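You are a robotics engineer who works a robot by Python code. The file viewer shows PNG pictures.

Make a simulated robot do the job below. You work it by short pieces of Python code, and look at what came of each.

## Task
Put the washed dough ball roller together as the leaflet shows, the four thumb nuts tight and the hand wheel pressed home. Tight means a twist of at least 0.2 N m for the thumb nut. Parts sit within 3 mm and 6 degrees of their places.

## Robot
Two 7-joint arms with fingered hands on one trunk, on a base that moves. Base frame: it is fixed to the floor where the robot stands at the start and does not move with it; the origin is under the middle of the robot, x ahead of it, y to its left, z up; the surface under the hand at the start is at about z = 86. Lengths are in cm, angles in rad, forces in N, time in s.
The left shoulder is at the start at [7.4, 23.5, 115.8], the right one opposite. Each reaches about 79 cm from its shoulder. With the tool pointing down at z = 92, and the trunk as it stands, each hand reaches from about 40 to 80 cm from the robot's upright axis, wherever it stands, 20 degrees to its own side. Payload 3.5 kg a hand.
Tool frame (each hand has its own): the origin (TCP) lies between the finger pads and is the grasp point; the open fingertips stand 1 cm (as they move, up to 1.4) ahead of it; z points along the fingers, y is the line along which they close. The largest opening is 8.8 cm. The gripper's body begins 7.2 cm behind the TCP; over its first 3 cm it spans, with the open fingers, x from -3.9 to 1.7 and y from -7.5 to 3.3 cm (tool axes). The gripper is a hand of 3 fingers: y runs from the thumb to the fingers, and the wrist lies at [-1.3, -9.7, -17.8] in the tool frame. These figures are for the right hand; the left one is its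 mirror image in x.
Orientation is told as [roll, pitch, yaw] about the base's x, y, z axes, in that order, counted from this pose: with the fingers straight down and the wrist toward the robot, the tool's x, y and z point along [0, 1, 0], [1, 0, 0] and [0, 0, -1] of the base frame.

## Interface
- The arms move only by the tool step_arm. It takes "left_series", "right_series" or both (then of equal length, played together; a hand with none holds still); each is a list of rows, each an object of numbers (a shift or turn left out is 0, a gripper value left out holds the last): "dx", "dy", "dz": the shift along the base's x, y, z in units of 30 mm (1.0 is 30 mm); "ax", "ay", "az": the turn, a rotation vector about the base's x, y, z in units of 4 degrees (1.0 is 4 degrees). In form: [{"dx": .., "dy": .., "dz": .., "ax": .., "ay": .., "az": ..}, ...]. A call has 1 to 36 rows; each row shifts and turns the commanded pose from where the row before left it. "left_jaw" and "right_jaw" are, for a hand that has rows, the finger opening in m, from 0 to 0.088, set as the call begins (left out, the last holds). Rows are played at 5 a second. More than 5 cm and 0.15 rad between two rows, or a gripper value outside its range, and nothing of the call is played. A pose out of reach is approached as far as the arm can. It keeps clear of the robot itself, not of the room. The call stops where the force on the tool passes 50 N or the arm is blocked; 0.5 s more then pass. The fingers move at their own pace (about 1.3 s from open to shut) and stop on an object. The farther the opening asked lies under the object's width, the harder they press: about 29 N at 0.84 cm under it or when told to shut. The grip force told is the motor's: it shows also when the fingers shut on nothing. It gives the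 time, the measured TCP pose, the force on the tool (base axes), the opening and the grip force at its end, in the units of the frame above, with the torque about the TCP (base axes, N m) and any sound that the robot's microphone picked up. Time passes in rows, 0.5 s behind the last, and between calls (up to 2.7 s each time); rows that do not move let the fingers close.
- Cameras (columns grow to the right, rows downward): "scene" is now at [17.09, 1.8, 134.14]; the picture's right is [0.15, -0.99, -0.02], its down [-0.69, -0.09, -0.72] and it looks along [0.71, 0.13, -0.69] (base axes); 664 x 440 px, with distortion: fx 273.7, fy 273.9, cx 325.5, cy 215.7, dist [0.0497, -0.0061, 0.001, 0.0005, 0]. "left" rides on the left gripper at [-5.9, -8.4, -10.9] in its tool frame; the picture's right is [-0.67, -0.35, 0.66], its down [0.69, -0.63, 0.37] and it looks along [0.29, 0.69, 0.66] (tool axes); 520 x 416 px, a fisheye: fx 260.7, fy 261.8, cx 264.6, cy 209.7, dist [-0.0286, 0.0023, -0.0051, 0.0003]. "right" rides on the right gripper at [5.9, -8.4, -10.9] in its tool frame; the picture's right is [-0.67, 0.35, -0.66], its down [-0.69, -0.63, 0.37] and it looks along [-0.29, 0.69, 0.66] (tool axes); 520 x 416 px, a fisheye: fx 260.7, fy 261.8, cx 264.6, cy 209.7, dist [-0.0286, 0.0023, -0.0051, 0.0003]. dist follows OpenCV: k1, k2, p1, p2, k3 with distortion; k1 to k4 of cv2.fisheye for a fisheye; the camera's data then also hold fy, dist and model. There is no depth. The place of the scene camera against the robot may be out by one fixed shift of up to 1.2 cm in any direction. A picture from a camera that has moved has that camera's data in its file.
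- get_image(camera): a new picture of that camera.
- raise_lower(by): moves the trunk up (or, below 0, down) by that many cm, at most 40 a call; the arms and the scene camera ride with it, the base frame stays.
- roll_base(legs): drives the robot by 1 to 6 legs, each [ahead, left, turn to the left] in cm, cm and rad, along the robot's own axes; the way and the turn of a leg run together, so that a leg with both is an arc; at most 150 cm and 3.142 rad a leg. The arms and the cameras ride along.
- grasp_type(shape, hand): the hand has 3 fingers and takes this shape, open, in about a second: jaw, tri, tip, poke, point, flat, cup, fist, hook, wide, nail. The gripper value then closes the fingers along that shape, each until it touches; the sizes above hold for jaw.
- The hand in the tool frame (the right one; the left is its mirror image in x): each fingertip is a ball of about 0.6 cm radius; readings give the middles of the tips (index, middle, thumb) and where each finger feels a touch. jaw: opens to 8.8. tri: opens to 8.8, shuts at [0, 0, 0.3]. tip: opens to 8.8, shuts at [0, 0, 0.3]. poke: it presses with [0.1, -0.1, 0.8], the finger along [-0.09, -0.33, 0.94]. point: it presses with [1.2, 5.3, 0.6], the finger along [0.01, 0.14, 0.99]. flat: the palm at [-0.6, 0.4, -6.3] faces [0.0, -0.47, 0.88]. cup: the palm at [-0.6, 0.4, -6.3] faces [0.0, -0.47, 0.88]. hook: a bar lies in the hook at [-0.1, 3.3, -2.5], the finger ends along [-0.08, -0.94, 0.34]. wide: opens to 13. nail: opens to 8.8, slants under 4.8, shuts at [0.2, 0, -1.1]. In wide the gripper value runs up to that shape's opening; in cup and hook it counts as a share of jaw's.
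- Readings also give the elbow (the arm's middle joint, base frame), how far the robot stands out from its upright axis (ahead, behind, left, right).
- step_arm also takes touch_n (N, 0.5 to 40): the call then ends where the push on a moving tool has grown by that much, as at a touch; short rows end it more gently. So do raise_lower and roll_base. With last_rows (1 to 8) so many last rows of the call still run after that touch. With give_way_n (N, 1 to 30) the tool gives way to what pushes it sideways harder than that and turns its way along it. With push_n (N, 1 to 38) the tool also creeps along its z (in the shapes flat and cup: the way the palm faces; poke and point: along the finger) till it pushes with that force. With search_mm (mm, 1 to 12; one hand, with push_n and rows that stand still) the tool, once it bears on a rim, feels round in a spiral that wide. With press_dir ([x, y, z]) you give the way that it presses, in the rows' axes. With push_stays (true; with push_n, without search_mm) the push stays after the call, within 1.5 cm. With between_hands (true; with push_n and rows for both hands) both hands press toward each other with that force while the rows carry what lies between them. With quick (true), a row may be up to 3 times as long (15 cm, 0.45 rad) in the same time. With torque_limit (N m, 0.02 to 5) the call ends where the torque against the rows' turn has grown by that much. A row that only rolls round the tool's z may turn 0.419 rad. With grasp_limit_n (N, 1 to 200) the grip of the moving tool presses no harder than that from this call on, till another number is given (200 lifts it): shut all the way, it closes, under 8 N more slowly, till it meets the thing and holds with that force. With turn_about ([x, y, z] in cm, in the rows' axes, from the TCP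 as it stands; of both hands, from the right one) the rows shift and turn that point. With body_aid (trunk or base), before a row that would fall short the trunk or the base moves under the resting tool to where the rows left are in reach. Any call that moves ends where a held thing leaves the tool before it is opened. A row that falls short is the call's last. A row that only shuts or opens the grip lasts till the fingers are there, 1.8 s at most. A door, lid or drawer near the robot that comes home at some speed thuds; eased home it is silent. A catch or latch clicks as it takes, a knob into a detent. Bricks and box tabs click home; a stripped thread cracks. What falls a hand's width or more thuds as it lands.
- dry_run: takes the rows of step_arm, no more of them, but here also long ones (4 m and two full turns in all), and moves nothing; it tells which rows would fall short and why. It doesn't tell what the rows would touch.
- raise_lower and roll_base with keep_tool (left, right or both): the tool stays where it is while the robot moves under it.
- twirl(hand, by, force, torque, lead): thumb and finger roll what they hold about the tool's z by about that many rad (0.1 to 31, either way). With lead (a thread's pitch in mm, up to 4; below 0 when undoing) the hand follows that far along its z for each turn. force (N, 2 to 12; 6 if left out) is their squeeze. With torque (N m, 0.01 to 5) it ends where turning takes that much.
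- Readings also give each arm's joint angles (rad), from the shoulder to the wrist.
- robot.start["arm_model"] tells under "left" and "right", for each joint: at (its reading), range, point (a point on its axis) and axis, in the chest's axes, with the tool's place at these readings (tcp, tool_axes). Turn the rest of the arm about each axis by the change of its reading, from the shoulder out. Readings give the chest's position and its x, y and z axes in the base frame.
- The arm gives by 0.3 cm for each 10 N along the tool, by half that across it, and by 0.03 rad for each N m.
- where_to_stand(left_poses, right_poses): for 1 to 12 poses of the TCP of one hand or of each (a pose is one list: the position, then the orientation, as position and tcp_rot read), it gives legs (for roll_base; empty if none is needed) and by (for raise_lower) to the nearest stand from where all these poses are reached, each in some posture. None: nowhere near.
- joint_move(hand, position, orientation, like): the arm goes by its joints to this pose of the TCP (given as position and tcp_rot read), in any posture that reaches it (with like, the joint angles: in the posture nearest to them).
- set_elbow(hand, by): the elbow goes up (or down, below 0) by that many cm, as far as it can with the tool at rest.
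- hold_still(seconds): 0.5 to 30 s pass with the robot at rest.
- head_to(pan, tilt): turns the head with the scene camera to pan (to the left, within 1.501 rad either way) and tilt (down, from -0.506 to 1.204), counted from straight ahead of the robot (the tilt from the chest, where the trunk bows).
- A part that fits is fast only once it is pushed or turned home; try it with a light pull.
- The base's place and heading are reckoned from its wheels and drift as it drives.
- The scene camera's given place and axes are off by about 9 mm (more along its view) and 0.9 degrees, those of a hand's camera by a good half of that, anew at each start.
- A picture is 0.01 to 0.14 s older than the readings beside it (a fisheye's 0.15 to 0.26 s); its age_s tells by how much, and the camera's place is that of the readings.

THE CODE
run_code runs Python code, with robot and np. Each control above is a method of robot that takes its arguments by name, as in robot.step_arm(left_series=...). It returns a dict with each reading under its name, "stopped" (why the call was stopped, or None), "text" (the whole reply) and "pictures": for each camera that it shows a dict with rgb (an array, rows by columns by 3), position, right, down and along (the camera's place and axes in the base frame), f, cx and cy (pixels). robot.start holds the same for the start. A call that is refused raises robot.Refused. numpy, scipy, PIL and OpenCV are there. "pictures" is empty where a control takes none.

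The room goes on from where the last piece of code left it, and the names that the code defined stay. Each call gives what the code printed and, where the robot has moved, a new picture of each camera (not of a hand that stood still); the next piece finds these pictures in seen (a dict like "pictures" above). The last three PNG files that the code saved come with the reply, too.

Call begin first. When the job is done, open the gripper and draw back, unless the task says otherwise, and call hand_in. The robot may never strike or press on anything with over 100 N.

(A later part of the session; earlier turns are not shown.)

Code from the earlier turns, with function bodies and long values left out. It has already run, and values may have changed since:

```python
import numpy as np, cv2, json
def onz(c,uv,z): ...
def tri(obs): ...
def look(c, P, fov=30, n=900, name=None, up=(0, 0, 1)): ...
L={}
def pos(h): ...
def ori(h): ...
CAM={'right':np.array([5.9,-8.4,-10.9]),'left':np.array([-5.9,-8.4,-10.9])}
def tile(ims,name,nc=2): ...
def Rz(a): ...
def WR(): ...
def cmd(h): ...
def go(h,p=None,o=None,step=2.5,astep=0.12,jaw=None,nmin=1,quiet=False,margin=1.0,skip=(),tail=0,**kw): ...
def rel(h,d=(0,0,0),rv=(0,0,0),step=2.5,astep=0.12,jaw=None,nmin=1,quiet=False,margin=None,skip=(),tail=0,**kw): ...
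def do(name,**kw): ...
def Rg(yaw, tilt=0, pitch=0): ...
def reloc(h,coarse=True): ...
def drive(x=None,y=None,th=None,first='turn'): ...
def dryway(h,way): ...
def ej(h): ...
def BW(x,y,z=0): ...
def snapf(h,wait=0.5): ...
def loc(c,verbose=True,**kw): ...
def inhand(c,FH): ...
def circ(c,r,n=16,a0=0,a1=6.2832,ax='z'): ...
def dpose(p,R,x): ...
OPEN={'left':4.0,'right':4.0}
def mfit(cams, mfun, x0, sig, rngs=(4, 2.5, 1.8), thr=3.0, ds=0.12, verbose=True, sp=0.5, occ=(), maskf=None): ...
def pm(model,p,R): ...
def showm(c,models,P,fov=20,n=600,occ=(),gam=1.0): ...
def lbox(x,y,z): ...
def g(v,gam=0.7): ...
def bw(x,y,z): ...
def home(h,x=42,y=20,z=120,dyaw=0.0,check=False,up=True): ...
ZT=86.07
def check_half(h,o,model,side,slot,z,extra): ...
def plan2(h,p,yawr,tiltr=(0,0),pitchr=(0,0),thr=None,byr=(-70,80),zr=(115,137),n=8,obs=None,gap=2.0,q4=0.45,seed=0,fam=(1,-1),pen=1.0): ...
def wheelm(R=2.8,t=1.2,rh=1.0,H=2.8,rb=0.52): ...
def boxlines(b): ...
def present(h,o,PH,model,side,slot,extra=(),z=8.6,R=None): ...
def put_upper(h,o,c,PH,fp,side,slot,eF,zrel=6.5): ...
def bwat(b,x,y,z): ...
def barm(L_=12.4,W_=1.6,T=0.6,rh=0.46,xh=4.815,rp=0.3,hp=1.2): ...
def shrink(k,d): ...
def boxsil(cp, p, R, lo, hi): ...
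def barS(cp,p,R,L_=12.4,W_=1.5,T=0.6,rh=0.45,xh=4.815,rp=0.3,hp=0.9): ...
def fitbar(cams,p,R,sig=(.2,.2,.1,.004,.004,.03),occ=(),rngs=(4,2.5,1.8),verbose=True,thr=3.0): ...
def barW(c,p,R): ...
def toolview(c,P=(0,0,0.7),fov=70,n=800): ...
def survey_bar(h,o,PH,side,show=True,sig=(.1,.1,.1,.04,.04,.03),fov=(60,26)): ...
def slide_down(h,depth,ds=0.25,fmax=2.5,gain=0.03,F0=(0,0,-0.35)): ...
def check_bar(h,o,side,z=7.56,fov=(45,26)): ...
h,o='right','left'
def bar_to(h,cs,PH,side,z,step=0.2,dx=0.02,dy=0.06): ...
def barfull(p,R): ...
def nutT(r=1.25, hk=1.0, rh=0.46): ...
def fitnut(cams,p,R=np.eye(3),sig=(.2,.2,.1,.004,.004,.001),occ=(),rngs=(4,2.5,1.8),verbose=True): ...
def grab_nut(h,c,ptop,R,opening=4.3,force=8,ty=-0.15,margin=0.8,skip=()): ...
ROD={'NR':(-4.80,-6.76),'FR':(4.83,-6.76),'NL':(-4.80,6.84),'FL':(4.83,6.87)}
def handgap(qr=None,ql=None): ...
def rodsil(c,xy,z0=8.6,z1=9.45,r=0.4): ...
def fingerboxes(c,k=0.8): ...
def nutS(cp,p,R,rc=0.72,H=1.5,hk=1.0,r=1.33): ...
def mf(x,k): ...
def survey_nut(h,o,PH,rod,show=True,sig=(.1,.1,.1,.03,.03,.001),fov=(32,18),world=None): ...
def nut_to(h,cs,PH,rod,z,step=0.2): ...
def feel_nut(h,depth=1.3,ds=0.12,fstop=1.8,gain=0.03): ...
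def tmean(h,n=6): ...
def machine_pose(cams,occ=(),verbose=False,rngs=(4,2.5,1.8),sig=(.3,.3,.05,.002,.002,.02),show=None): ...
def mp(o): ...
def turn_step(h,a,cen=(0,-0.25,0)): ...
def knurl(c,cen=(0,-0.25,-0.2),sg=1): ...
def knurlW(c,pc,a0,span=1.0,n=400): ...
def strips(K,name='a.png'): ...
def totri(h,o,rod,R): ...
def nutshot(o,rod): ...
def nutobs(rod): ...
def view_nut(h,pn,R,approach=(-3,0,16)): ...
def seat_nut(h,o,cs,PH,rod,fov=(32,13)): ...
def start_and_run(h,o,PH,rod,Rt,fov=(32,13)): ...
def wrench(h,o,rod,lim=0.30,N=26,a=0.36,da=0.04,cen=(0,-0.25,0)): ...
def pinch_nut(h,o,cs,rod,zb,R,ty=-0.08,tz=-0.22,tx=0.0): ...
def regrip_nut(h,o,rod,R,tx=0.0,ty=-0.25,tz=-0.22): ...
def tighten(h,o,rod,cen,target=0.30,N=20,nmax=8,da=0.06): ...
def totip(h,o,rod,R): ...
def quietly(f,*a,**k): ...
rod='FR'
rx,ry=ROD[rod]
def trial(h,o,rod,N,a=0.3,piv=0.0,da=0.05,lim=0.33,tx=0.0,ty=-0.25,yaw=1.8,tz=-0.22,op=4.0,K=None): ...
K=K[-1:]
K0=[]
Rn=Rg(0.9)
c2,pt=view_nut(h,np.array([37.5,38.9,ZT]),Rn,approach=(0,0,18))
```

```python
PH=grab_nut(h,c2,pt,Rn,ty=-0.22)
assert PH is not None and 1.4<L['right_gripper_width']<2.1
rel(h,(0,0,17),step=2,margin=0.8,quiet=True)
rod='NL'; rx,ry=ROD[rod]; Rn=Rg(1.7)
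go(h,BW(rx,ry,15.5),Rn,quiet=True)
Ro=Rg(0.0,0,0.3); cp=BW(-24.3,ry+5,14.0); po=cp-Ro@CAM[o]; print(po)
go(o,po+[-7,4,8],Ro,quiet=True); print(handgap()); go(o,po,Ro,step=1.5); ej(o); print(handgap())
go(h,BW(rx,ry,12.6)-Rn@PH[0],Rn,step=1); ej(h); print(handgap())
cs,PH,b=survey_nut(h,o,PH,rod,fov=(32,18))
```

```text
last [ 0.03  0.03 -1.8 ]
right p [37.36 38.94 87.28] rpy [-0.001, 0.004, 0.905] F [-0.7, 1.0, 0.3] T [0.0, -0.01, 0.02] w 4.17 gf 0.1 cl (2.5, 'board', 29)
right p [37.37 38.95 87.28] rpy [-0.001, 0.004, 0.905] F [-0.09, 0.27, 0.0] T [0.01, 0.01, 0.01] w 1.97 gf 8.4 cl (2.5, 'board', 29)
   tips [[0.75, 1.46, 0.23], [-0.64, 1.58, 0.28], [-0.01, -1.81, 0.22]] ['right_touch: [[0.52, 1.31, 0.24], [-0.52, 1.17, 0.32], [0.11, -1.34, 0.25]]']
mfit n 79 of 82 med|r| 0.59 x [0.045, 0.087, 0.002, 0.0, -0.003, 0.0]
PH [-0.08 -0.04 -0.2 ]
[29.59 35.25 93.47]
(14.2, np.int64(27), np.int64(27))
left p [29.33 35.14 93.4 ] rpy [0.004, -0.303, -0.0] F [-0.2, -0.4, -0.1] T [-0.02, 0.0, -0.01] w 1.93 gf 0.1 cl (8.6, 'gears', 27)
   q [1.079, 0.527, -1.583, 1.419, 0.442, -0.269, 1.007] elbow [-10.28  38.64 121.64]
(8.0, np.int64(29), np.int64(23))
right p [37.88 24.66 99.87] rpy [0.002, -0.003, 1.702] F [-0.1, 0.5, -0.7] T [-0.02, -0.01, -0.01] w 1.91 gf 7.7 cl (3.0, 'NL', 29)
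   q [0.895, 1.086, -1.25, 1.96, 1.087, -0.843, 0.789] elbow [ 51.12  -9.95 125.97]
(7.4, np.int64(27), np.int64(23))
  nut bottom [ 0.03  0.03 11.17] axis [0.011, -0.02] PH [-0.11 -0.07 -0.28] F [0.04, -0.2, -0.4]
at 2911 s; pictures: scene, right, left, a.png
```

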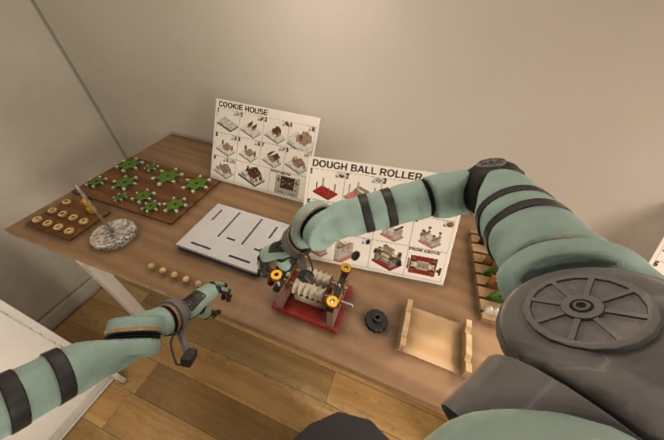

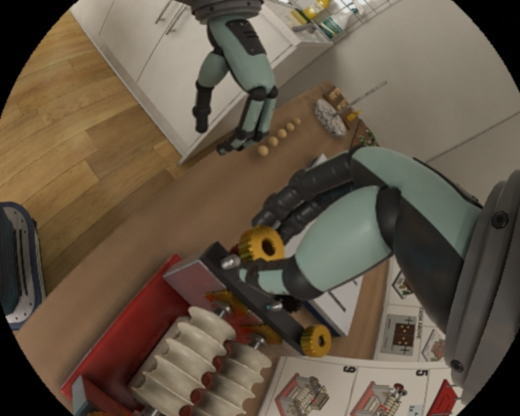

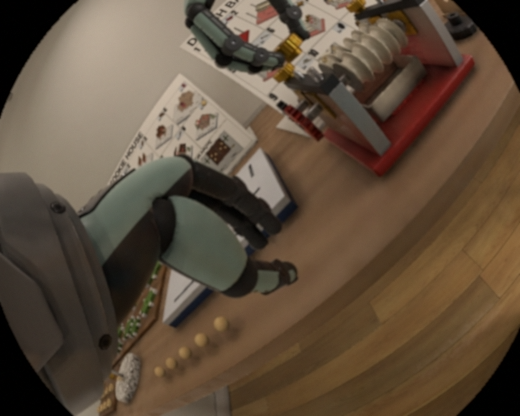

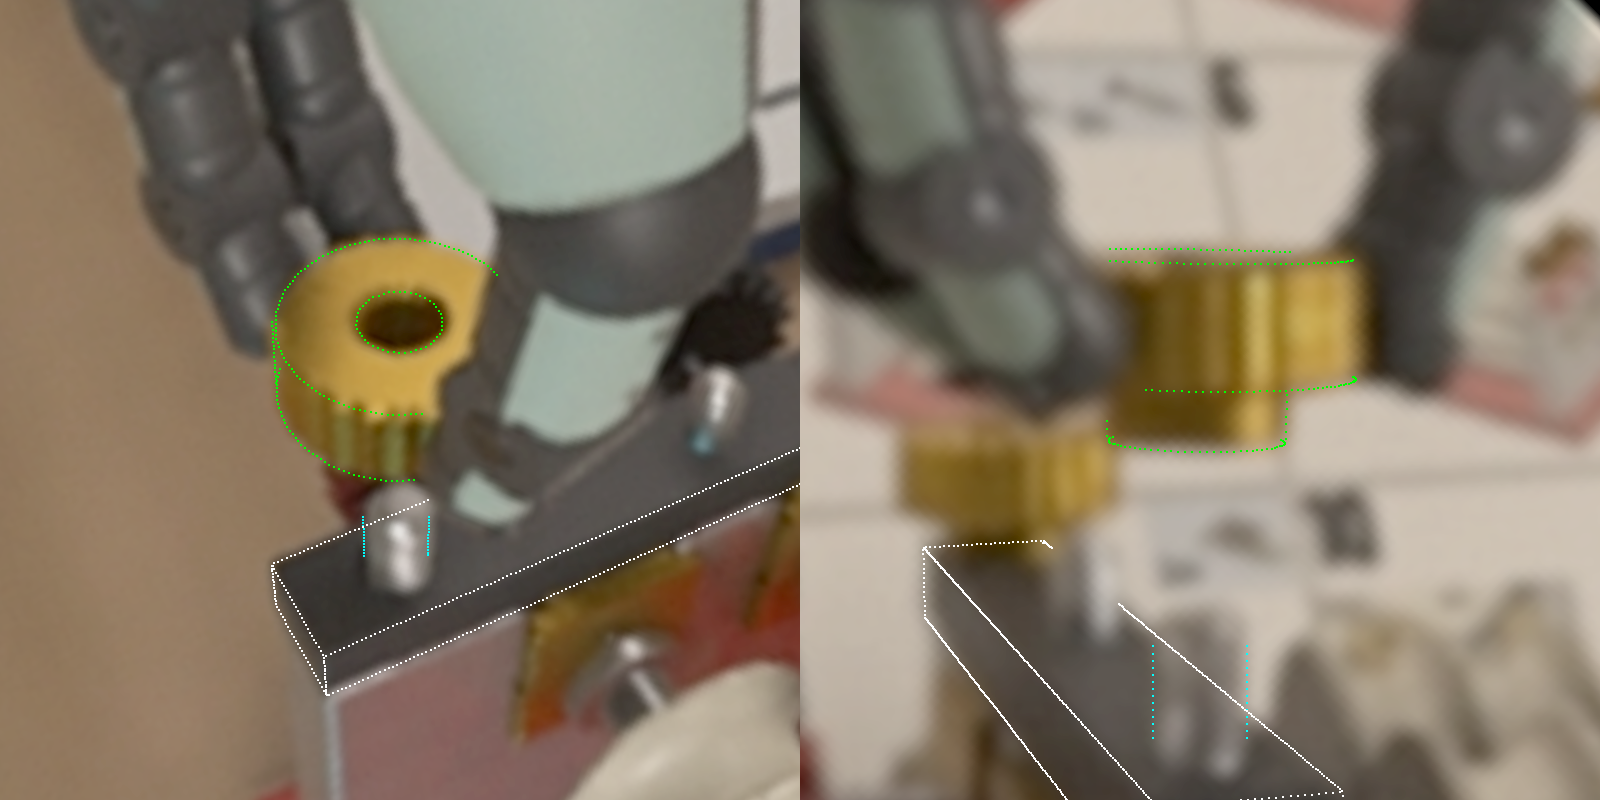

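```python
cs,PH,b,F0=seat_nut(h,o,cs,PH,rod,fov=(32,18))
if b[2]<9.12: cs,P,b=start_and_run(h,o,PH,rod,Rg(1.6),fov=(32,18))
```

```text
nut bottom [-0.04  0.08 10.06] axis [-0.007, 0.016] PH [-0.13 -0.09 -0.3 ] F [-0.53, -0.17, -0.68]
  nut bottom [-0.1  0.  10. ] axis [0.009, 0.007] PH [-0.13 -0.09 -0.31] F [0.08, -0.06, -0.64]
  nut bottom [ 0.03 -0.1   9.92] axis [-0.002, -0.007] PH [-0.11 -0.12 -0.28] F [-0.32, 0.05, -0.41]
  d 0.12 dF [-0.3  -0.3  -0.16] z 98.55
  d 0.24 dF [-0.47 -0.04 -0.2 ] z 98.3
  d 0.36 dF [-0.32 -0.02 -0.06] z 98.24
  d 0.48 dF [-0.16 -0.88 -0.32] z 98.13
  d 0.60 dF [-0.18 -0.23 -0.09] z 98.09
  d 0.72 dF [-0.15 -0.27 -0.07] z 98.08
  d 0.84 dF [-0.25 -0.21  0.  ] z 97.89
  d 0.96 dF [-1.37  0.26  0.75] z 97.89
  d 1.08 dF [ 0.19 -0.6   4.  ] z 97.7
  nut bottom [ 0.03 -0.03  9.01] axis [-0.003, -0.012] PH [-0.11 -0.1  -0.31] F [0.45, -0.78, 3.92]
right p [37.9  24.62 97.68] rpy [-0.012, -0.005, 1.001] F [0.5, -0.5, 2.6] T [0.0, -0.01, 0.03] w 1.66 gf 7.4 cl (1.5, 'NL', 29)
right p [ 38.07  24.75 102.15] rpy [-0.013, -0.005, 1.001] F [0.4, 0.7, 0.0] T [0.04, 0.0, 0.03] w 3.51 gf 0.0 cl (5.1, 'NL', 29)
  nut bottom [ 0.07 -0.04  8.99] axis [-0.008, -0.006] PH [ 0.02 -0.17  4.05] F [0.13, -0.01, -0.2]
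  nut bottom [ 0.04 -0.    9.01] axis [0.011, -0.003] PH [-0.21  0.02  1.34] F [0.03, -0.02, 0.36]
  nut bottom [ 0.06 -0.01  8.98] axis [0.016, 0.005] PH [ 0.03 -0.11 -0.07] F [0.14, -0.04, -0.13]
  nut bottom [ 0.02 -0.08  9.02] axis [0.009, 0.014] PH [ 0.01 -0.15 -0.26] F [-0.11, 0.23, 0.1]
  nut bottom [ 0.03 -0.04  9.02] axis [0.001, 0.006] PH [ 0.03 -0.02 -0.27] F [0.17, 0.22, -0.25]
  >> fingers rolled: 11.973 | strokes: 18
right p [38.   24.58 97.42] rpy [0.003, 0.0, 1.602] F [-0.15, 0.69, 0.08] T [-0.04, 0.02, 0.01] w 2.8 gf 0.0 cl (1.1, 'NL', 29)
  nut bottom [ 0.04 -0.04  8.66] axis [0.02, 0.009] PH [-0.02  0.   -0.18] F [0.5, 0.06, -0.08]
  >> fingers rolled: 7.54 | strokes: 11 | stopped: the twist at the wrist rose to the torque asked for
right p [37.72 24.62 97.28] rpy [0.005, -0.002, 1.619] F [0.1, -0.1, 0.1] T [-0.01, 0.01, -0.02] w 4.36 gf 0.1 cl (1.0, 'NL', 29)
  nut bottom [ 0.03 -0.05  8.51] axis [0.012, 0.014] PH [-0.09 -0.01 -0.19] F [-0.22, -0.58, -0.09]
at 3026 s; pictures: scene, right, a.png
```

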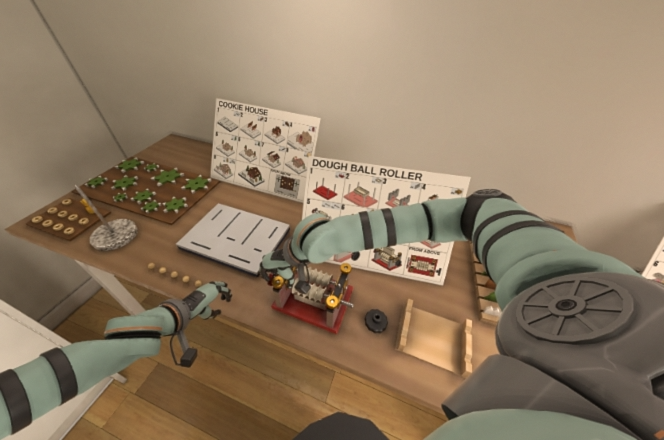

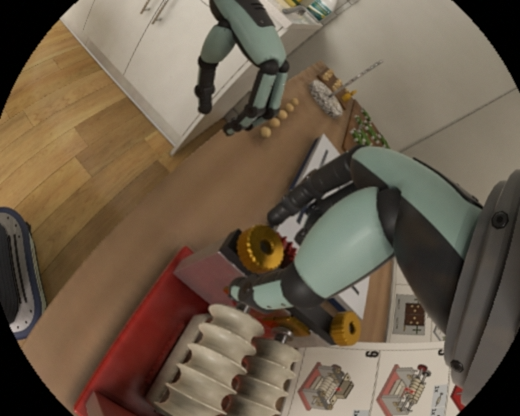

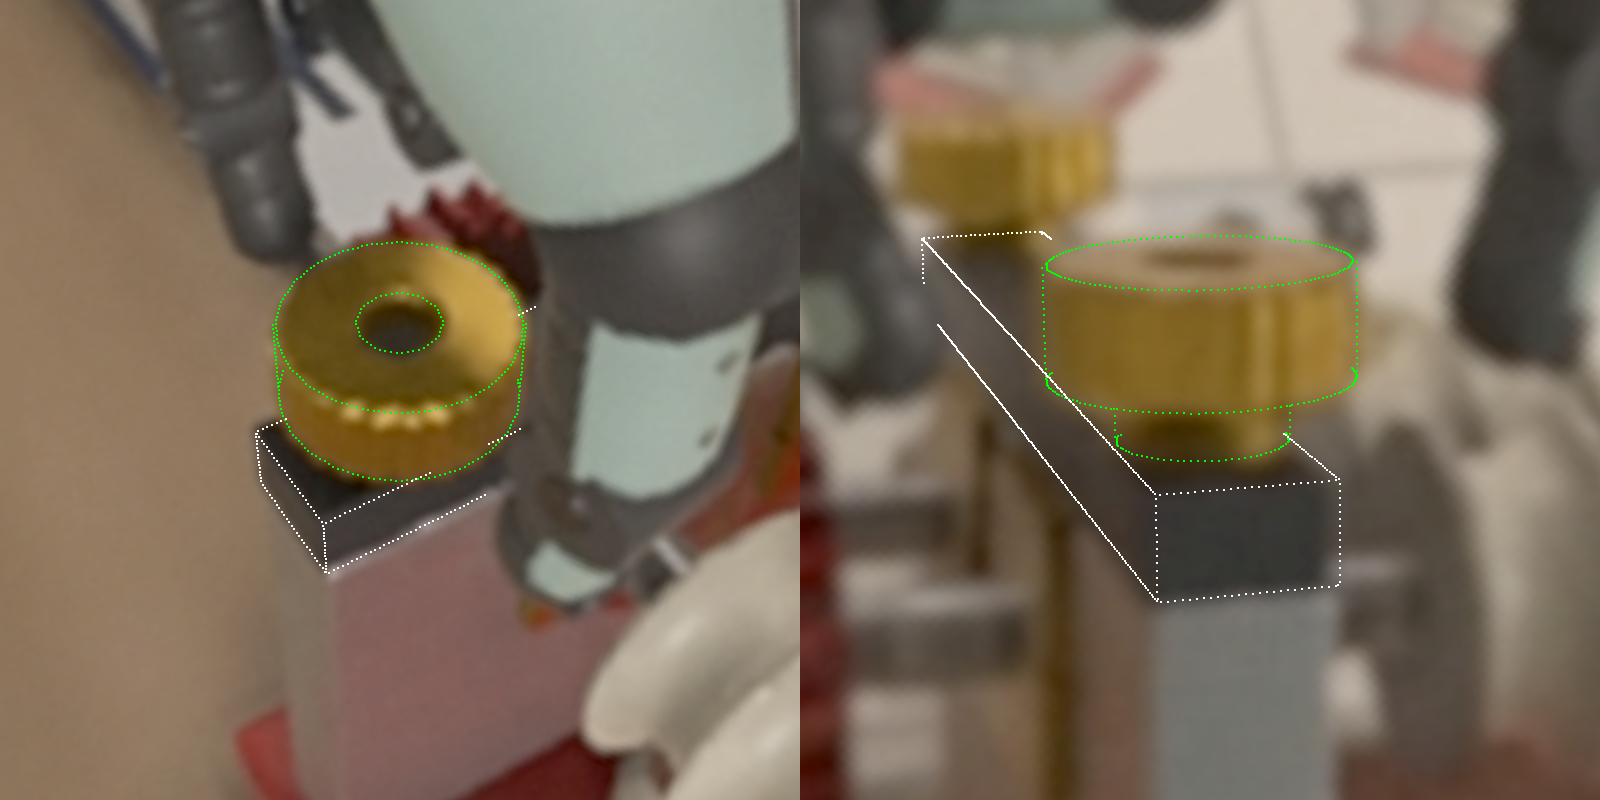

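```python
rel(h,(0,0,3),step=0.8,quiet=True); do('grasp_type',shape='tri',hand=h); OPEN[h]=4.0; go(h,BW(rx,ry,11),Rg(1.8),jaw=4.0,nmin=6,quiet=True,margin=None)
K=[]
for i in range(5):
    t,s=trial(h,o,rod,20,a=0.5,da=0.07,K=K)
    if t>0.27 or s: break
trial(h,o,rod,0,K=K); strips(K)
```

```text
N 20/14 piv 0.0 a 0.50 T 0.17 0.22 F0 [1.7 0.3 0.4] F [ 3.2 -0.   0.2] x0 [ 0.74 -0.83  0.02] x [ 0.88 -0.57 -0.4 ] w 1.53  []
N 20/20 piv 0.0 a 0.50 T 0.19 0.25 F0 [-0.5 -0.4  0.1] F [-2.9 -1.4  0.5] x0 [ 0.74 -0.7  -0.02] x [ 0.74 -0.7  -0.16] w 1.63  []
N 20/14 piv 0.0 a 0.49 T 0.21 0.22 F0 [-0.2 -0.2  0. ] F [-4.5  1.4 -0.2] x0 [ 0.87 -0.65 -0.01] x [ 0.87 -0.72 -0.3 ] w 1.41  []
N 20/14 piv 0.0 a 0.50 T 0.16 0.19 F0 [-0.4 -0.2 -0. ] F [-2.3 -1.7 -0.2] x0 [ 0.8  -0.71  0.05] x [ 0.92 -0.88 -0.42] w 1.7  []
N 20/14 piv 0.0 a 0.49 T 0.16 0.22 F0 [0.4 0.2 0.1] F [ 0.2 -0.5  0.2] x0 [ 0.86 -0.78  0.03] x [ 0.64 -0.75 -0.5 ] w 1.65  []
at 3115 s; pictures: scene, right, a.png
```

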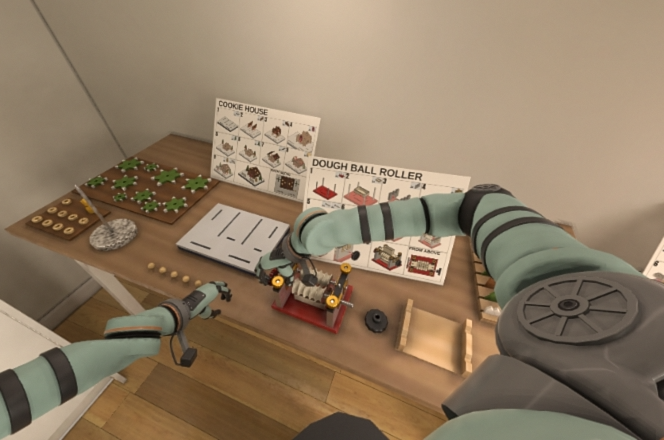

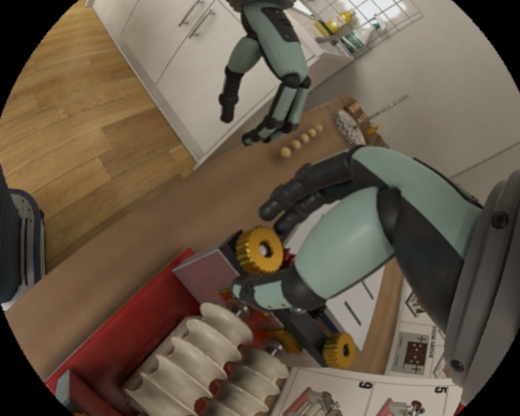

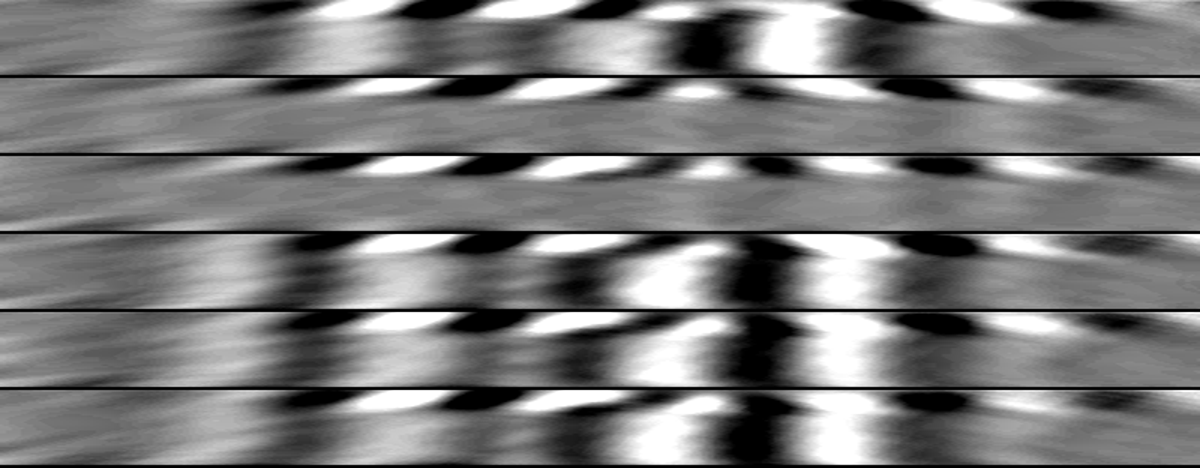

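```python
def trial(h,o,rod,N,a=0.3,piv=0.0,da=0.05,lim=0.34,tx=0.0,ty=-0.25,yaw=1.8,tz=-0.22,op=4.0,K=None):
    cs,P,b=quietly(regrip_nut,h,o,rod,Rg(yaw),tx=tx,ty=ty,tz=tz); cen=P[0]
    if K is not None:
        pc=inhand(cs[0],P)[0]; K.append(knurlW(cs[0],pc,yaw+np.arctan2(5.9,-8.4)-0.1,span=0.9))
    if N==0: return
    rel(h,jaw=0,nmin=7,grasp_limit_n=10,quiet=True); rel(h,jaw=0,nmin=8,grasp_limit_n=N,quiet=True)
    for k in range(2):
        if L[h+'_gripper_force']>0.9*N: break
        rel(h,jaw=0,nmin=6,grasp_limit_n=N+1+k,quiet=True)
    tips0=np.array(L[h+'_fingertips']); F0=ori(h).T@WR()@np.array(L[h+'_mean force']); y0=L[h+'_tcp_rot'][2]; g0=L[h+'_gripper_force']
    R=cmd(h)[1]; c_=R@np.array([cen[0],cen[1]+piv,0]); d=c_-Rz(-a)@c_
    r=quietly(rel,h,d,rv=(0,0,-a),astep=da,torque_limit=lim); F=WR()@np.array(L[h+'_ft_force']); tips=np.array(L[h+'_fingertips'])
    t1=L[h+'_ft_torque'][2]; w=L[h+'_gripper_width']; ang=y0-L[h+'_tcp_rot'][2]
    do('hold_still',seconds=0.5); t2=L[h+'_ft_torque'][2]; cr=np.cross(ori(h)@cen/100,F)[2]
    print('N %d/%.0f piv %.1f a %.2f'%(N,g0,piv,ang),'T %.2f %.2f'%(t1-cr,t2-cr),'F0',F0.round(1),'F',(ori(h).T@F).round(1),'x0',tips0[:,0],'x',tips[:,0],'w',w,r['stopped'] or '', [l for l in r['text'].split('\n') if 'sound' in l or 'heard' in l])
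    rel(h,jaw=op,nmin=5,quiet=True); OPEN[h]=op; return (t1+t2)/2-cr,r['stopped']
K=[]
for i in range(4):
    t,s=trial(h,o,rod,22,a=0.55,da=0.07,K=K)
    if t>0.27 or s: break
trial(h,o,rod,0,K=K); strips(K)
```

```text
N 22/22 piv 0.0 a 0.54 T 0.27 0.21 F0 [-0.5 -0.1 -1. ] F [-2.1 -0.4  0.9] x0 [ 0.97 -0.74  0.13] x [ 0.7  -0.81 -0.55] w 1.35  []
N 22/17 piv 0.0 a 0.55 T 0.26 0.17 F0 [ 0.5 -0.8 -0.1] F [-0.1  0.2 -0.7] x0 [ 0.74 -0.75  0.02] x [ 0.53 -0.9  -0.53] w 1.46  []
N 22/23 piv 0.0 a 0.54 T 0.16 0.28 F0 [1.1 1.1 0.1] F [-4.7  2.  -0.1] x0 [ 0.75 -0.69 -0.07] x [ 1.21 -0.45 -0.41] w 1.23  []
N 22/22 piv 0.0 a 0.54 T 0.30 0.34 F0 [ 0.7 -1.8 -0. ] F [ 4.6 -2.7  0.2] x0 [ 0.78 -0.92  0.04] x [ 0.86 -0.76 -0.47] w 1.42  []
at 3189 s; pictures: scene, a.png
```

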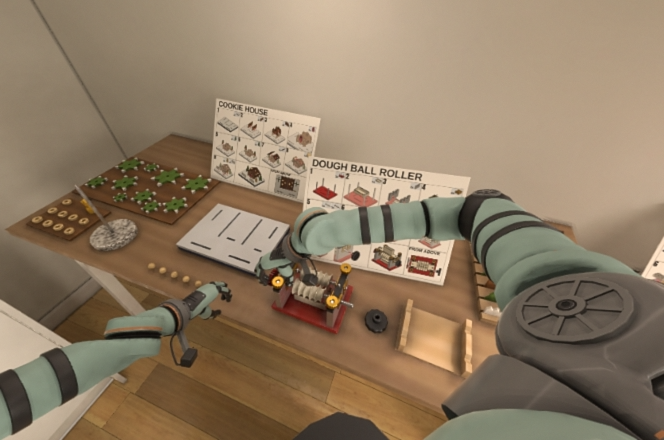

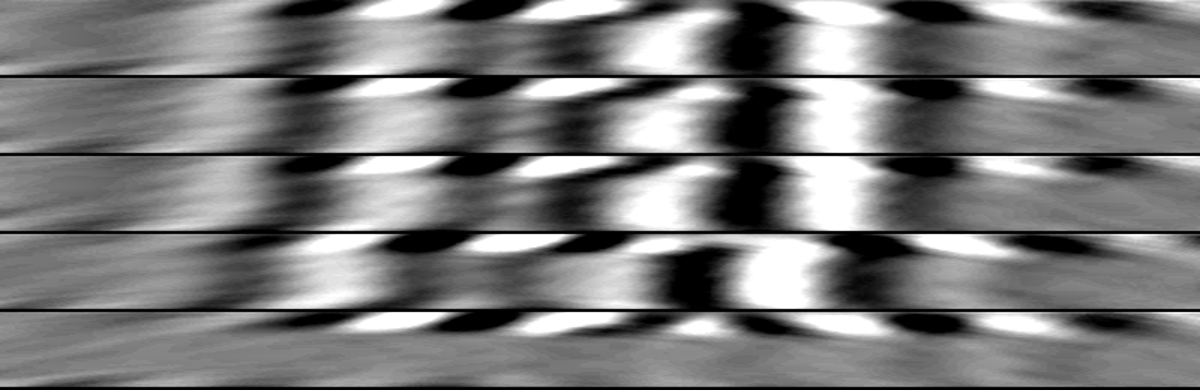

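```python
nutobs('NL'); rel(h,(0,0,4),step=0.6,touch_n=4,quiet=True)
rod='FL'; rx,ry=ROD[rod]
go(h,BW(rx,ry,14),Rg(1.8),quiet=True); go(h,BW(rx,ry,11),Rg(1.8),step=1,quiet=True,margin=None)
K=[]
for i in range(4):
    t,s=trial(h,o,rod,22,a=0.55,da=0.07,K=K)
    if t>0.27 or s: break
trial(h,o,rod,0,K=K); strips(K)
```

```text
N 22/18 piv 0.0 a 0.55 T 0.02 -0.10 F0 [ 0.8 -1.5 -0.1] F [-14.5  -0.3  -0.5] x0 [ 0.75 -0.67  0.02] x [ 0.65 -0.81  0.08] w 1.17  []
N 22/22 piv 0.0 a 0.54 T 0.34 0.32 F0 [-0.3 -0.7  0. ] F [-1.3  1.5  0.9] x0 [ 0.69 -0.68 -0.01] x [ 0.69 -0.68 -0.49] w 1.51  []
at 3237 s; pictures: scene, right, a.png
```

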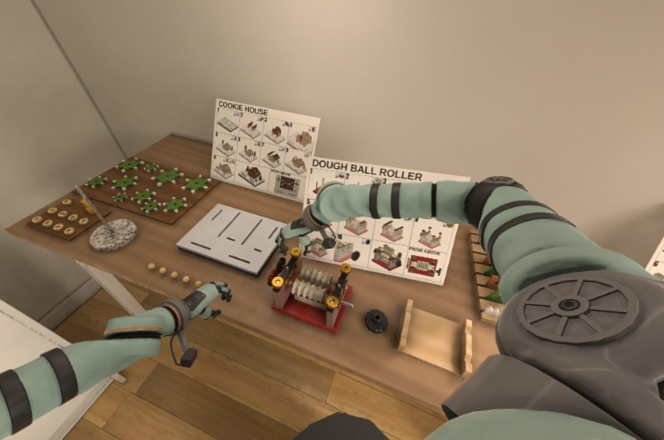

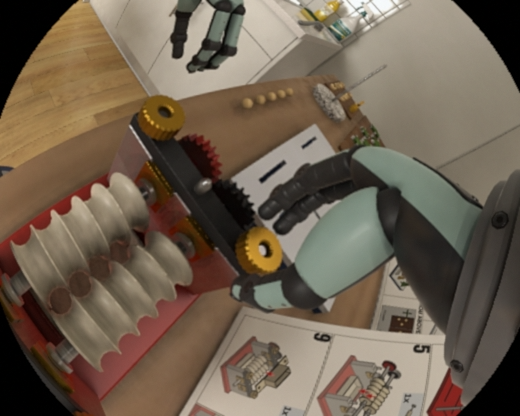

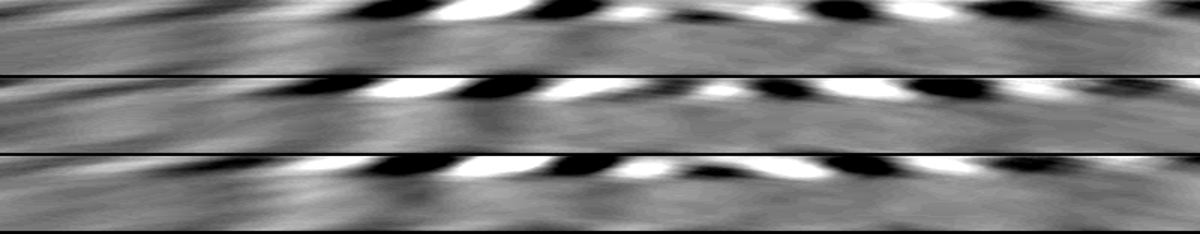

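```python
rel(h,(0,0,5),step=0.6,touch_n=4,quiet=True)
rod='NR'; rx,ry=ROD[rod]
go(h,BW(2,ry,15),Rg(1.8),quiet=True)
Ro=Rg(0.0,0,0.3); cp=BW(-24.3,ry+6,14.0); po=cp-Ro@CAM[o]; print(po)
go(o,po,Ro,step=1.5); ej(o); print(handgap())
dryway(h,[(BW(rx,ry,14),Rg(1.8)),(BW(rx,ry,9.8),Rg(1.8)),(BW(rx,ry,9.8),Rg(1.2))]);
```

```text
[29.9  22.65 93.47]
left p [29.93 22.55 93.48] rpy [0.005, -0.304, -0.001] F [-0.1, 0.6, 0.5] T [0.02, 0.02, -0.01] w 1.93 gf 0.0 cl (4.2, 'nutNL', 27)
   q [0.864, 0.396, -1.438, 1.665, 0.34, -0.709, 1.112] elbow [-10.24  34.29 115.17]
(13.4, np.int64(27), np.int64(23))
6 ['every row is in reach']
   [ 38.3   11.23 101.4 ] (3.6, 'nutNR', 29) err 0.0 q [ 0.48  1.45 -0.97  2.31  1.11 -0.72  0.54]
   [38.3  11.23 97.2 ] (0.5, 'nutNR', 29) err 0.0 q [ 0.41  1.36 -1.    2.22  1.   -0.69  0.51]
   [38.3  11.23 97.2 ] (0.3, 'nutNR', 29) err 0.0 q [ 0.18  1.16 -0.78  2.34  0.68 -1.28  1.38]
at 3244 s; pictures: scene, right, left
```

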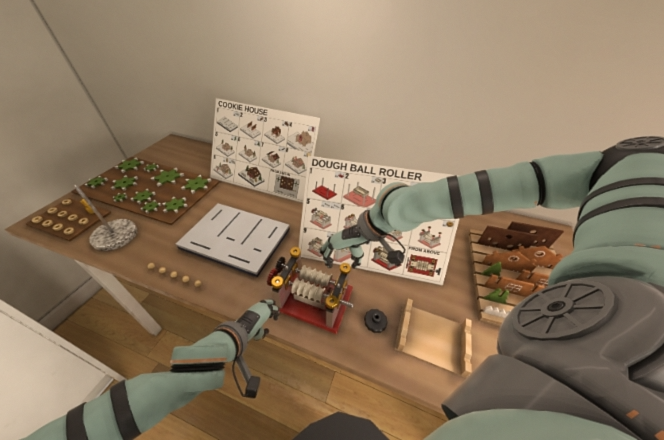

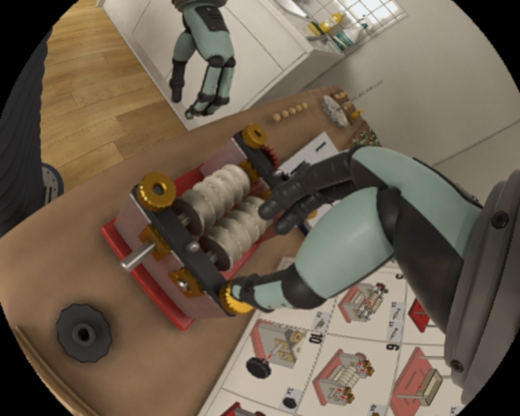

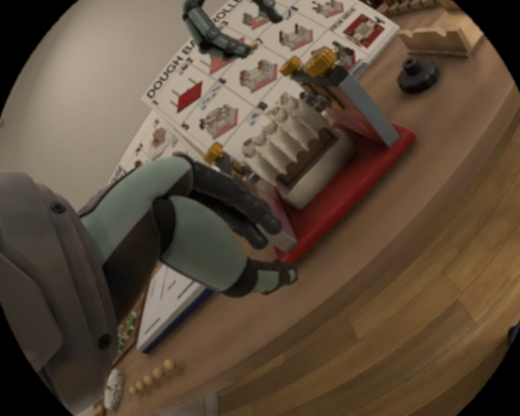

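```python
go(h,BW(rx,ry,14),Rg(1.8),quiet=True); go(h,BW(rx,ry,11),Rg(1.8),step=1,quiet=True,margin=None)
K=[]
for i in range(4):
    t,s=trial(h,o,rod,22,a=0.52,da=0.07,K=K)
    if t>0.27 or s: break
trial(h,o,rod,0,K=K); strips(K)
```

```text
N 22/17 piv 0.0 a 0.51 T 0.19 -0.01 F0 [0.6 0.3 0.1] F [-10.4   0.5   0.7] x0 [ 0.85 -0.72  0.  ] x [ 0.27 -0.82 -0.15] w 1.46  []
N 22/17 piv 0.0 a 0.52 T 0.21 0.15 F0 [-0.6 -0.2 -0.4] F [-4.9 -0.9 -0.1] x0 [ 0.68 -0.73 -0.01] x [ 0.86 -1.15 -0.39] w 1.32  []
N 22/22 piv 0.0 a 0.52 T 0.24 0.28 F0 [ 0.6 -0.3  0.2] F [ 0.1 -0.8  0.1] x0 [ 0.68 -0.84 -0.06] x [ 0.67 -1.08 -0.58] w 1.38  []
N 22/17 piv 0.0 a 0.52 T 0.16 -0.00 F0 [-1.   0.9 -0.6] F [-8.1  0.2 -1. ] x0 [ 0.89 -0.71  0.07] x [ 0.3  -0.63 -0.44] w 1.23  []
at 3323 s; pictures: scene, right, a.png
```

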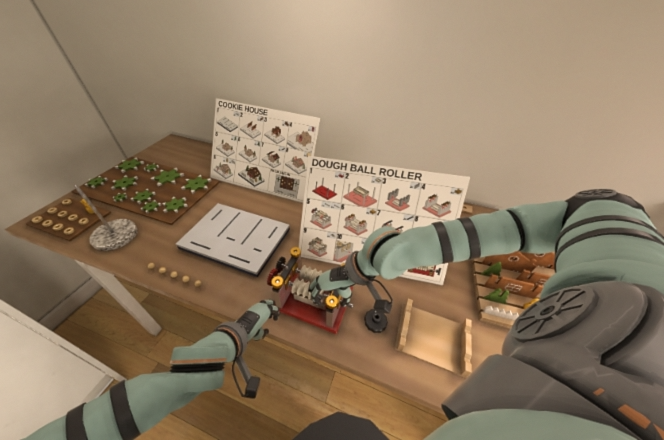

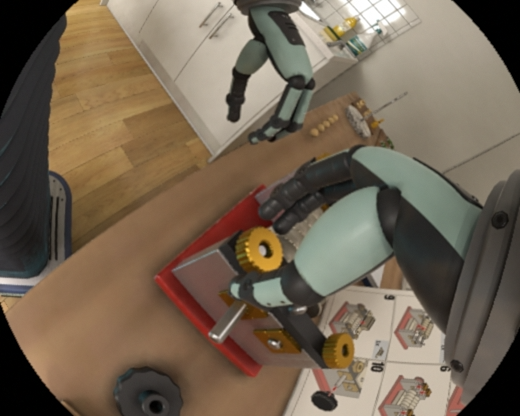

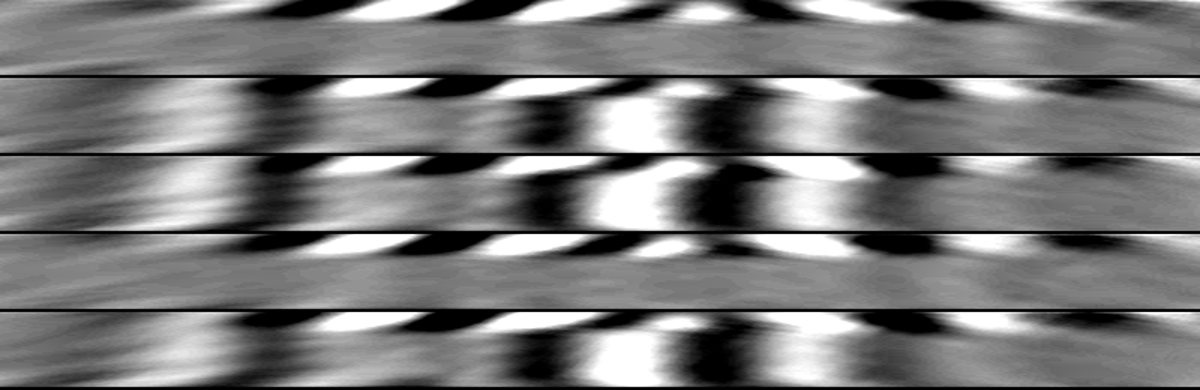

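```python
rel(h,(0,0,5),step=0.6,touch_n=4,quiet=True); rel(h,(3,3,3),quiet=True)
go(o,pos(o)+[-5,5,10],quiet=True); home('left',x=45,z=117); home('right',x=45,z=117)
drive(-3,-12,0.25,first='move'); reloc('right'); do('head_to',pan=-0.4,tilt=0.85)
ph=np.array([44.8,-37,ZT]); Rh=Rg(0.0)
dryway(h,[(ph+[0,0,20],Rh),(ph+[0,0,11],Rh),(ph+[0,0,3],Rh)]);
```

```text
left p [  7.75  44.92 116.87] rpy [0.002, 0.0, 0.997] F [-0.4, -0.1, -0.2] T [0.01, 0.0, -0.01] w 1.93 gf 0.0 cl (38.7, 'nutNL', 29)
   q [1.358, 1.276, -1.29, 2.22, 1.426, -1.496, 1.803] elbow [-27.06  40.95 138.48]
right p [ 41.51  23.42 117.21] rpy [-0.001, -0.001, 0.997] F [-0.5, 1.1, 0.2] T [0.0, 0.02, 0.02] w 4.03 gf 0.0 cl (19.5, 'nutFL', 29)
   q [1.112, 1.204, -0.976, 2.204, 1.475, -1.693, 1.772] elbow [ 52.04  -9.98 133.23]
base [ -3.1  -11.59   0.25] gap 16.3 None
reloc right n 259 rms 0.08 [ 0.05 -0.1  -0.09] [ 0.02  0.14 -0.46]
W [-0.4001, 0.6317, -0.0414] base [ -3.   -11.38   0.25]
8 ['every row is in reach']
   [ 44.8  -37.   106.07] (14.2, 'rack1', 29) err 0.0 q [ 0.61  1.58 -0.97  2.22  1.01 -1.18  1.72]
   [ 44.8  -37.    97.07] (8.3, 'rack1', 29) err 0.0 q [ 0.48  1.39 -1.03  2.06  0.73 -1.1   1.76]
   [ 44.8  -37.    89.07] (6.8, 'rack1', 27) err 0.0 q [ 0.4   1.21 -1.08  1.85  0.52 -0.99  1.77]
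at 3341 s; pictures: scene, right, left
```

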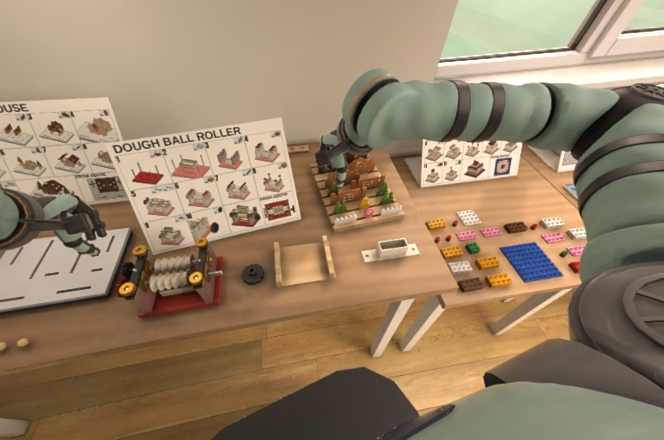

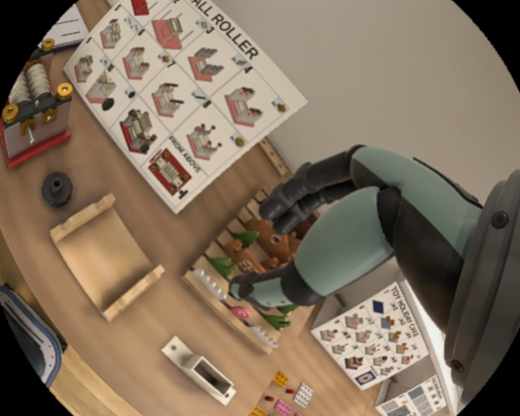

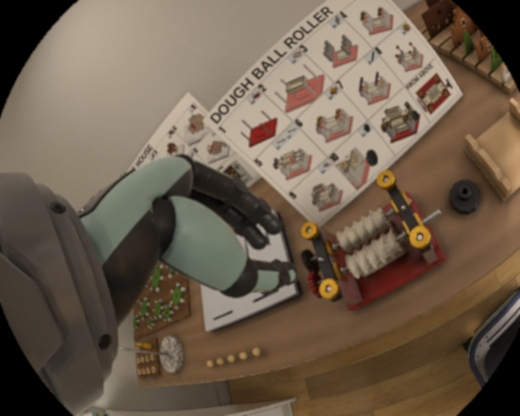

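```python
OPEN[h]=5.2
go(h,ph+[4,-6,16],Rh,jaw=5.2,quiet=True); c1=loc(snapf(h))
go(h,ph+[0,0,13],Rh,quiet=True); c2=loc(snapf(h))
go(h,ph+[0,0,8],Rh,step=1.5); c3=loc(snapf(h))
V=[look(c,ph+[0,0,1.5],f,700) for c,f in ((c1,45),(c2,50),(c3,62))]
tile([g(v,0.9) for v in V],'a.png')
```

```text
locate n 9 rms 0.09 dp [-0.12  0.13 -0.03] dr(deg) [0.02 0.04 0.05]
locate n 23 rms 0.15 dp [-0.05  0.15 -0.01] dr(deg) [-0.    0.01  0.07]
right p [ 44.75 -37.16  94.02] rpy [0.002, 0.003, 0.001] F [0.1, 0.2, -0.1] T [0.0, 0.0, -0.01] w 5.31 gf 0.1 cl (7.3, 'rack1', 29)
locate: few points 2
at 3349 s; pictures: scene, right, a.png
```

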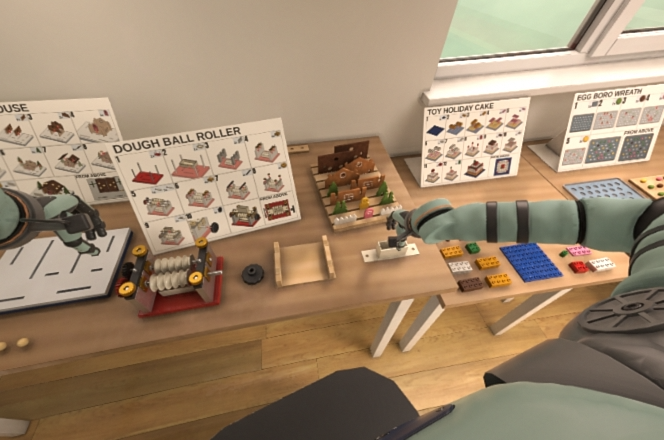

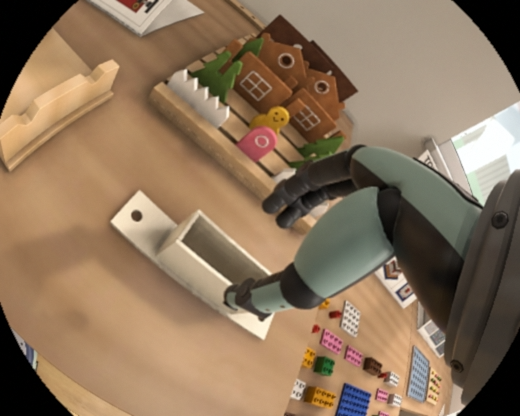

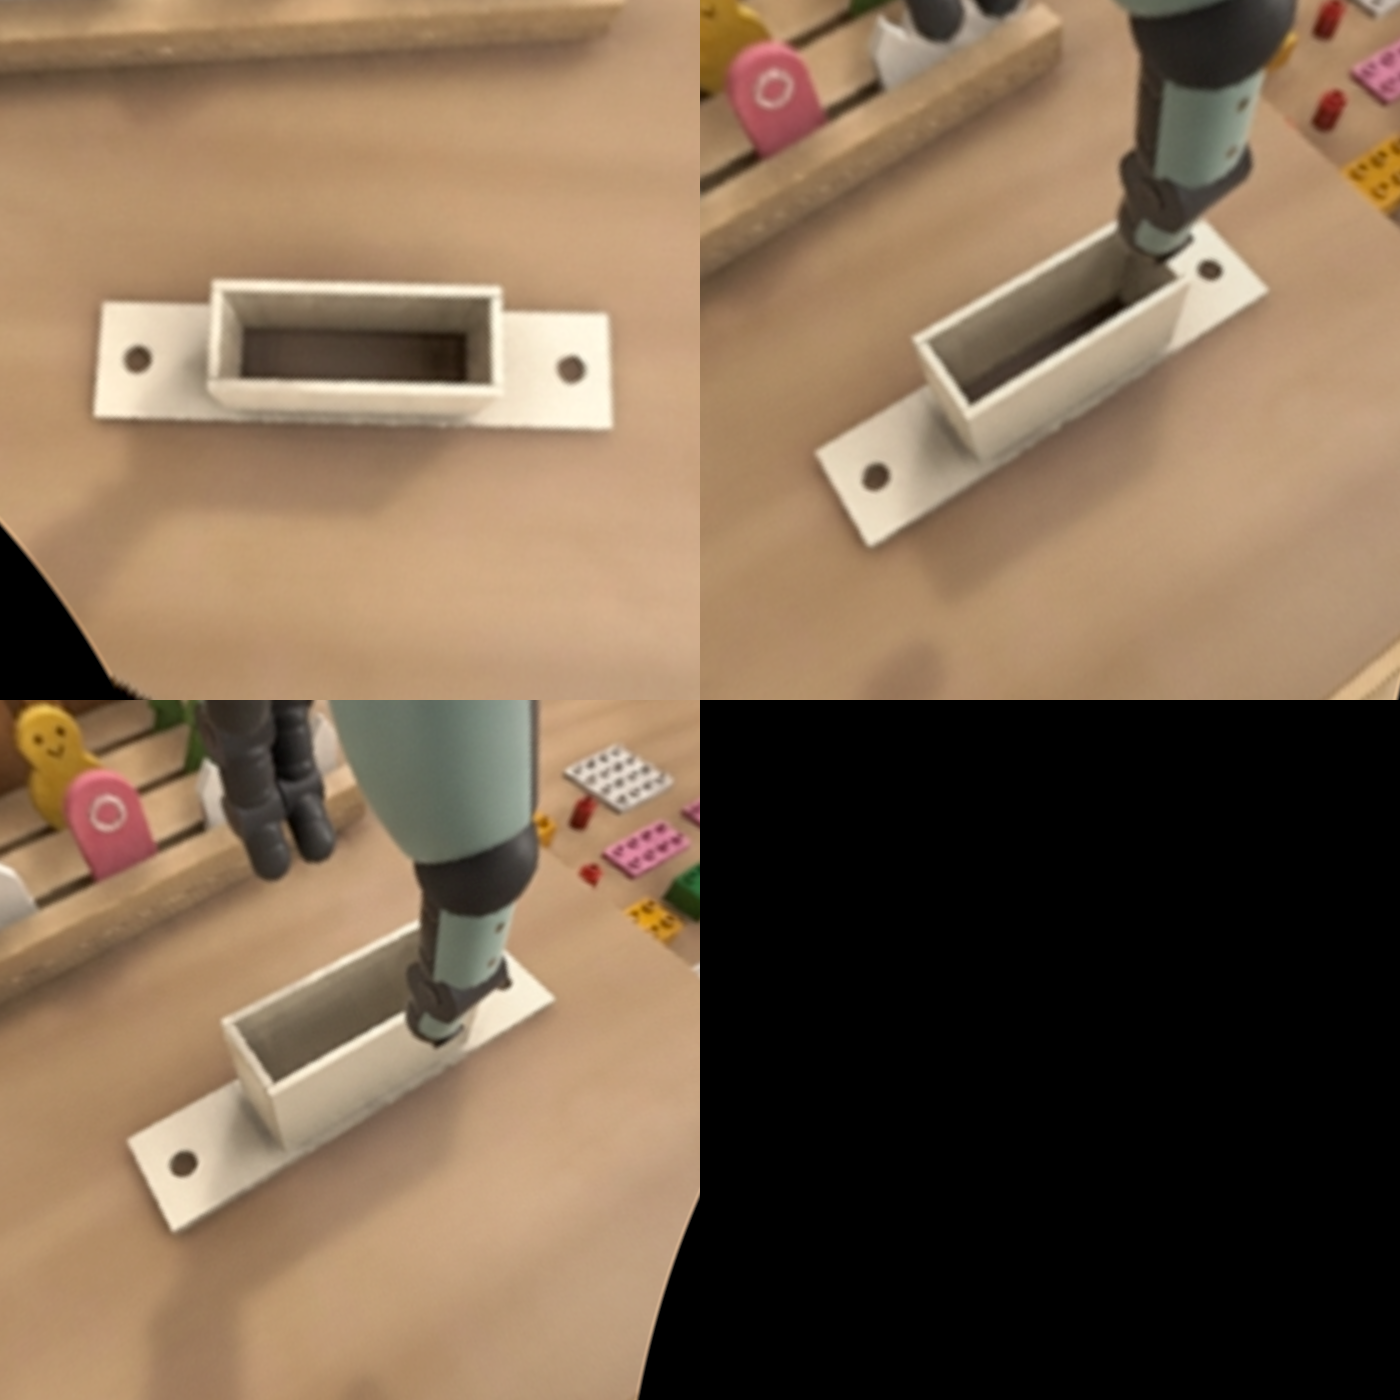

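```python
for nm,a,b in [('holeL',(137,359),(175,476)),('holeR',(571,369),(510,270)),('top far L',(212,280),(213,338)),('top near L',(209,391),(271,422))]:
    print(nm,tri([(V[0],a),(V[1],b)]))
def hopS(cp,p,R,Lf=16.3,Wf=3.6,Tf=0.35,Lb=8.0,Wb=3.0,H=4.0,tw=0.25,rh=0.42,yh=6.815):
    sg=boxsil(cp,p,R,(-Wf/2,-Lf/2,0),(Wf/2,Lf/2,Tf))+[circ((0,s*yh,Tf),rh,16) for s in(-1,1)]
    sg+=[e for e in boxsil(cp,p,R,(-Wb/2,-Lb/2,Tf),(Wb/2,Lb/2,H)) if e[:,2].max()>H-0.01]
    o_=R.T@(np.array(cp)-p)
    if o_[2]>H+2:
        a,b=Wb/2-tw,Lb/2-tw; q=[(-a,-b,H),(a,-b,H),(a,b,H),(-a,b,H)]; sg+=[np.array([q[i],q[(i+1)%4]]) for i in range(4)]
    return sg,[lbox((-Wf/2,Wf/2),(-Lf/2,Lf/2),(0,Tf)),lbox((-Wb/2,Wb/2),(-Lb/2,Lb/2),(Tf,H))]
pL,pR=onz(V[0],[(137,359),(571,369)],ZT+0.3); pH=(pL+pR)/2; pH[2]=ZT-0.05; RH=Rz(np.arctan2(*(pL-pR)[1::-1])-np.pi/2); print(pH,np.linalg.norm(pL-pR))
cams=[c1,c2,c3]
mf=lambda x,k: pm(hopS(cams[k]['position'],pH,RH,*x[6:15]),*dpose(pH,RH,x[:6]))
x=mfit(cams,mf,np.r_[np.zeros(6),16.2,3.6,0.35,8.0,3.0,3.9,0.25,0.42,6.815],[.2,.2,.1,.004,.004,.02,.4,.2,.15,.3,.3,.4,.05,.05,.03],rngs=(5,3,1.8))
tile([showm(cams[k],[mf(x,k)],ph+[0,0,1.5],f,700,gam=1.2) for k,f in enumerate((42,45,55))],'a.png')
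```

```text
holeL (array([ 44.42, -30.32,  86.47]), [array([-1.2, -1.5]), array([1.9, 0.6])])
holeR (array([ 44.83, -43.93,  86.32]), [array([-1. , -1.5]), array([1.5, 0.5])])
top far L (array([ 45.96, -33.21,  90.51]), [array([-0.8, -1. ]), array([1.2, 0.4])])
top near L (array([ 42.97, -33.35,  90.34]), [array([-0.7, -1. ]), array([1.1, 0.4])])
[ 44.58 -37.14  86.02] 13.622780045948346
mfit n 1456 of 1559 med|r| 0.20 x [-0.062, -0.004, 0.471, 0.004, -0.004, 0.001, 15.709, 3.506, 0.41, 7.626, 2.895, 4.404, 0.274, 0.411, 6.8]
at 3349 s; pictures: a.png
```

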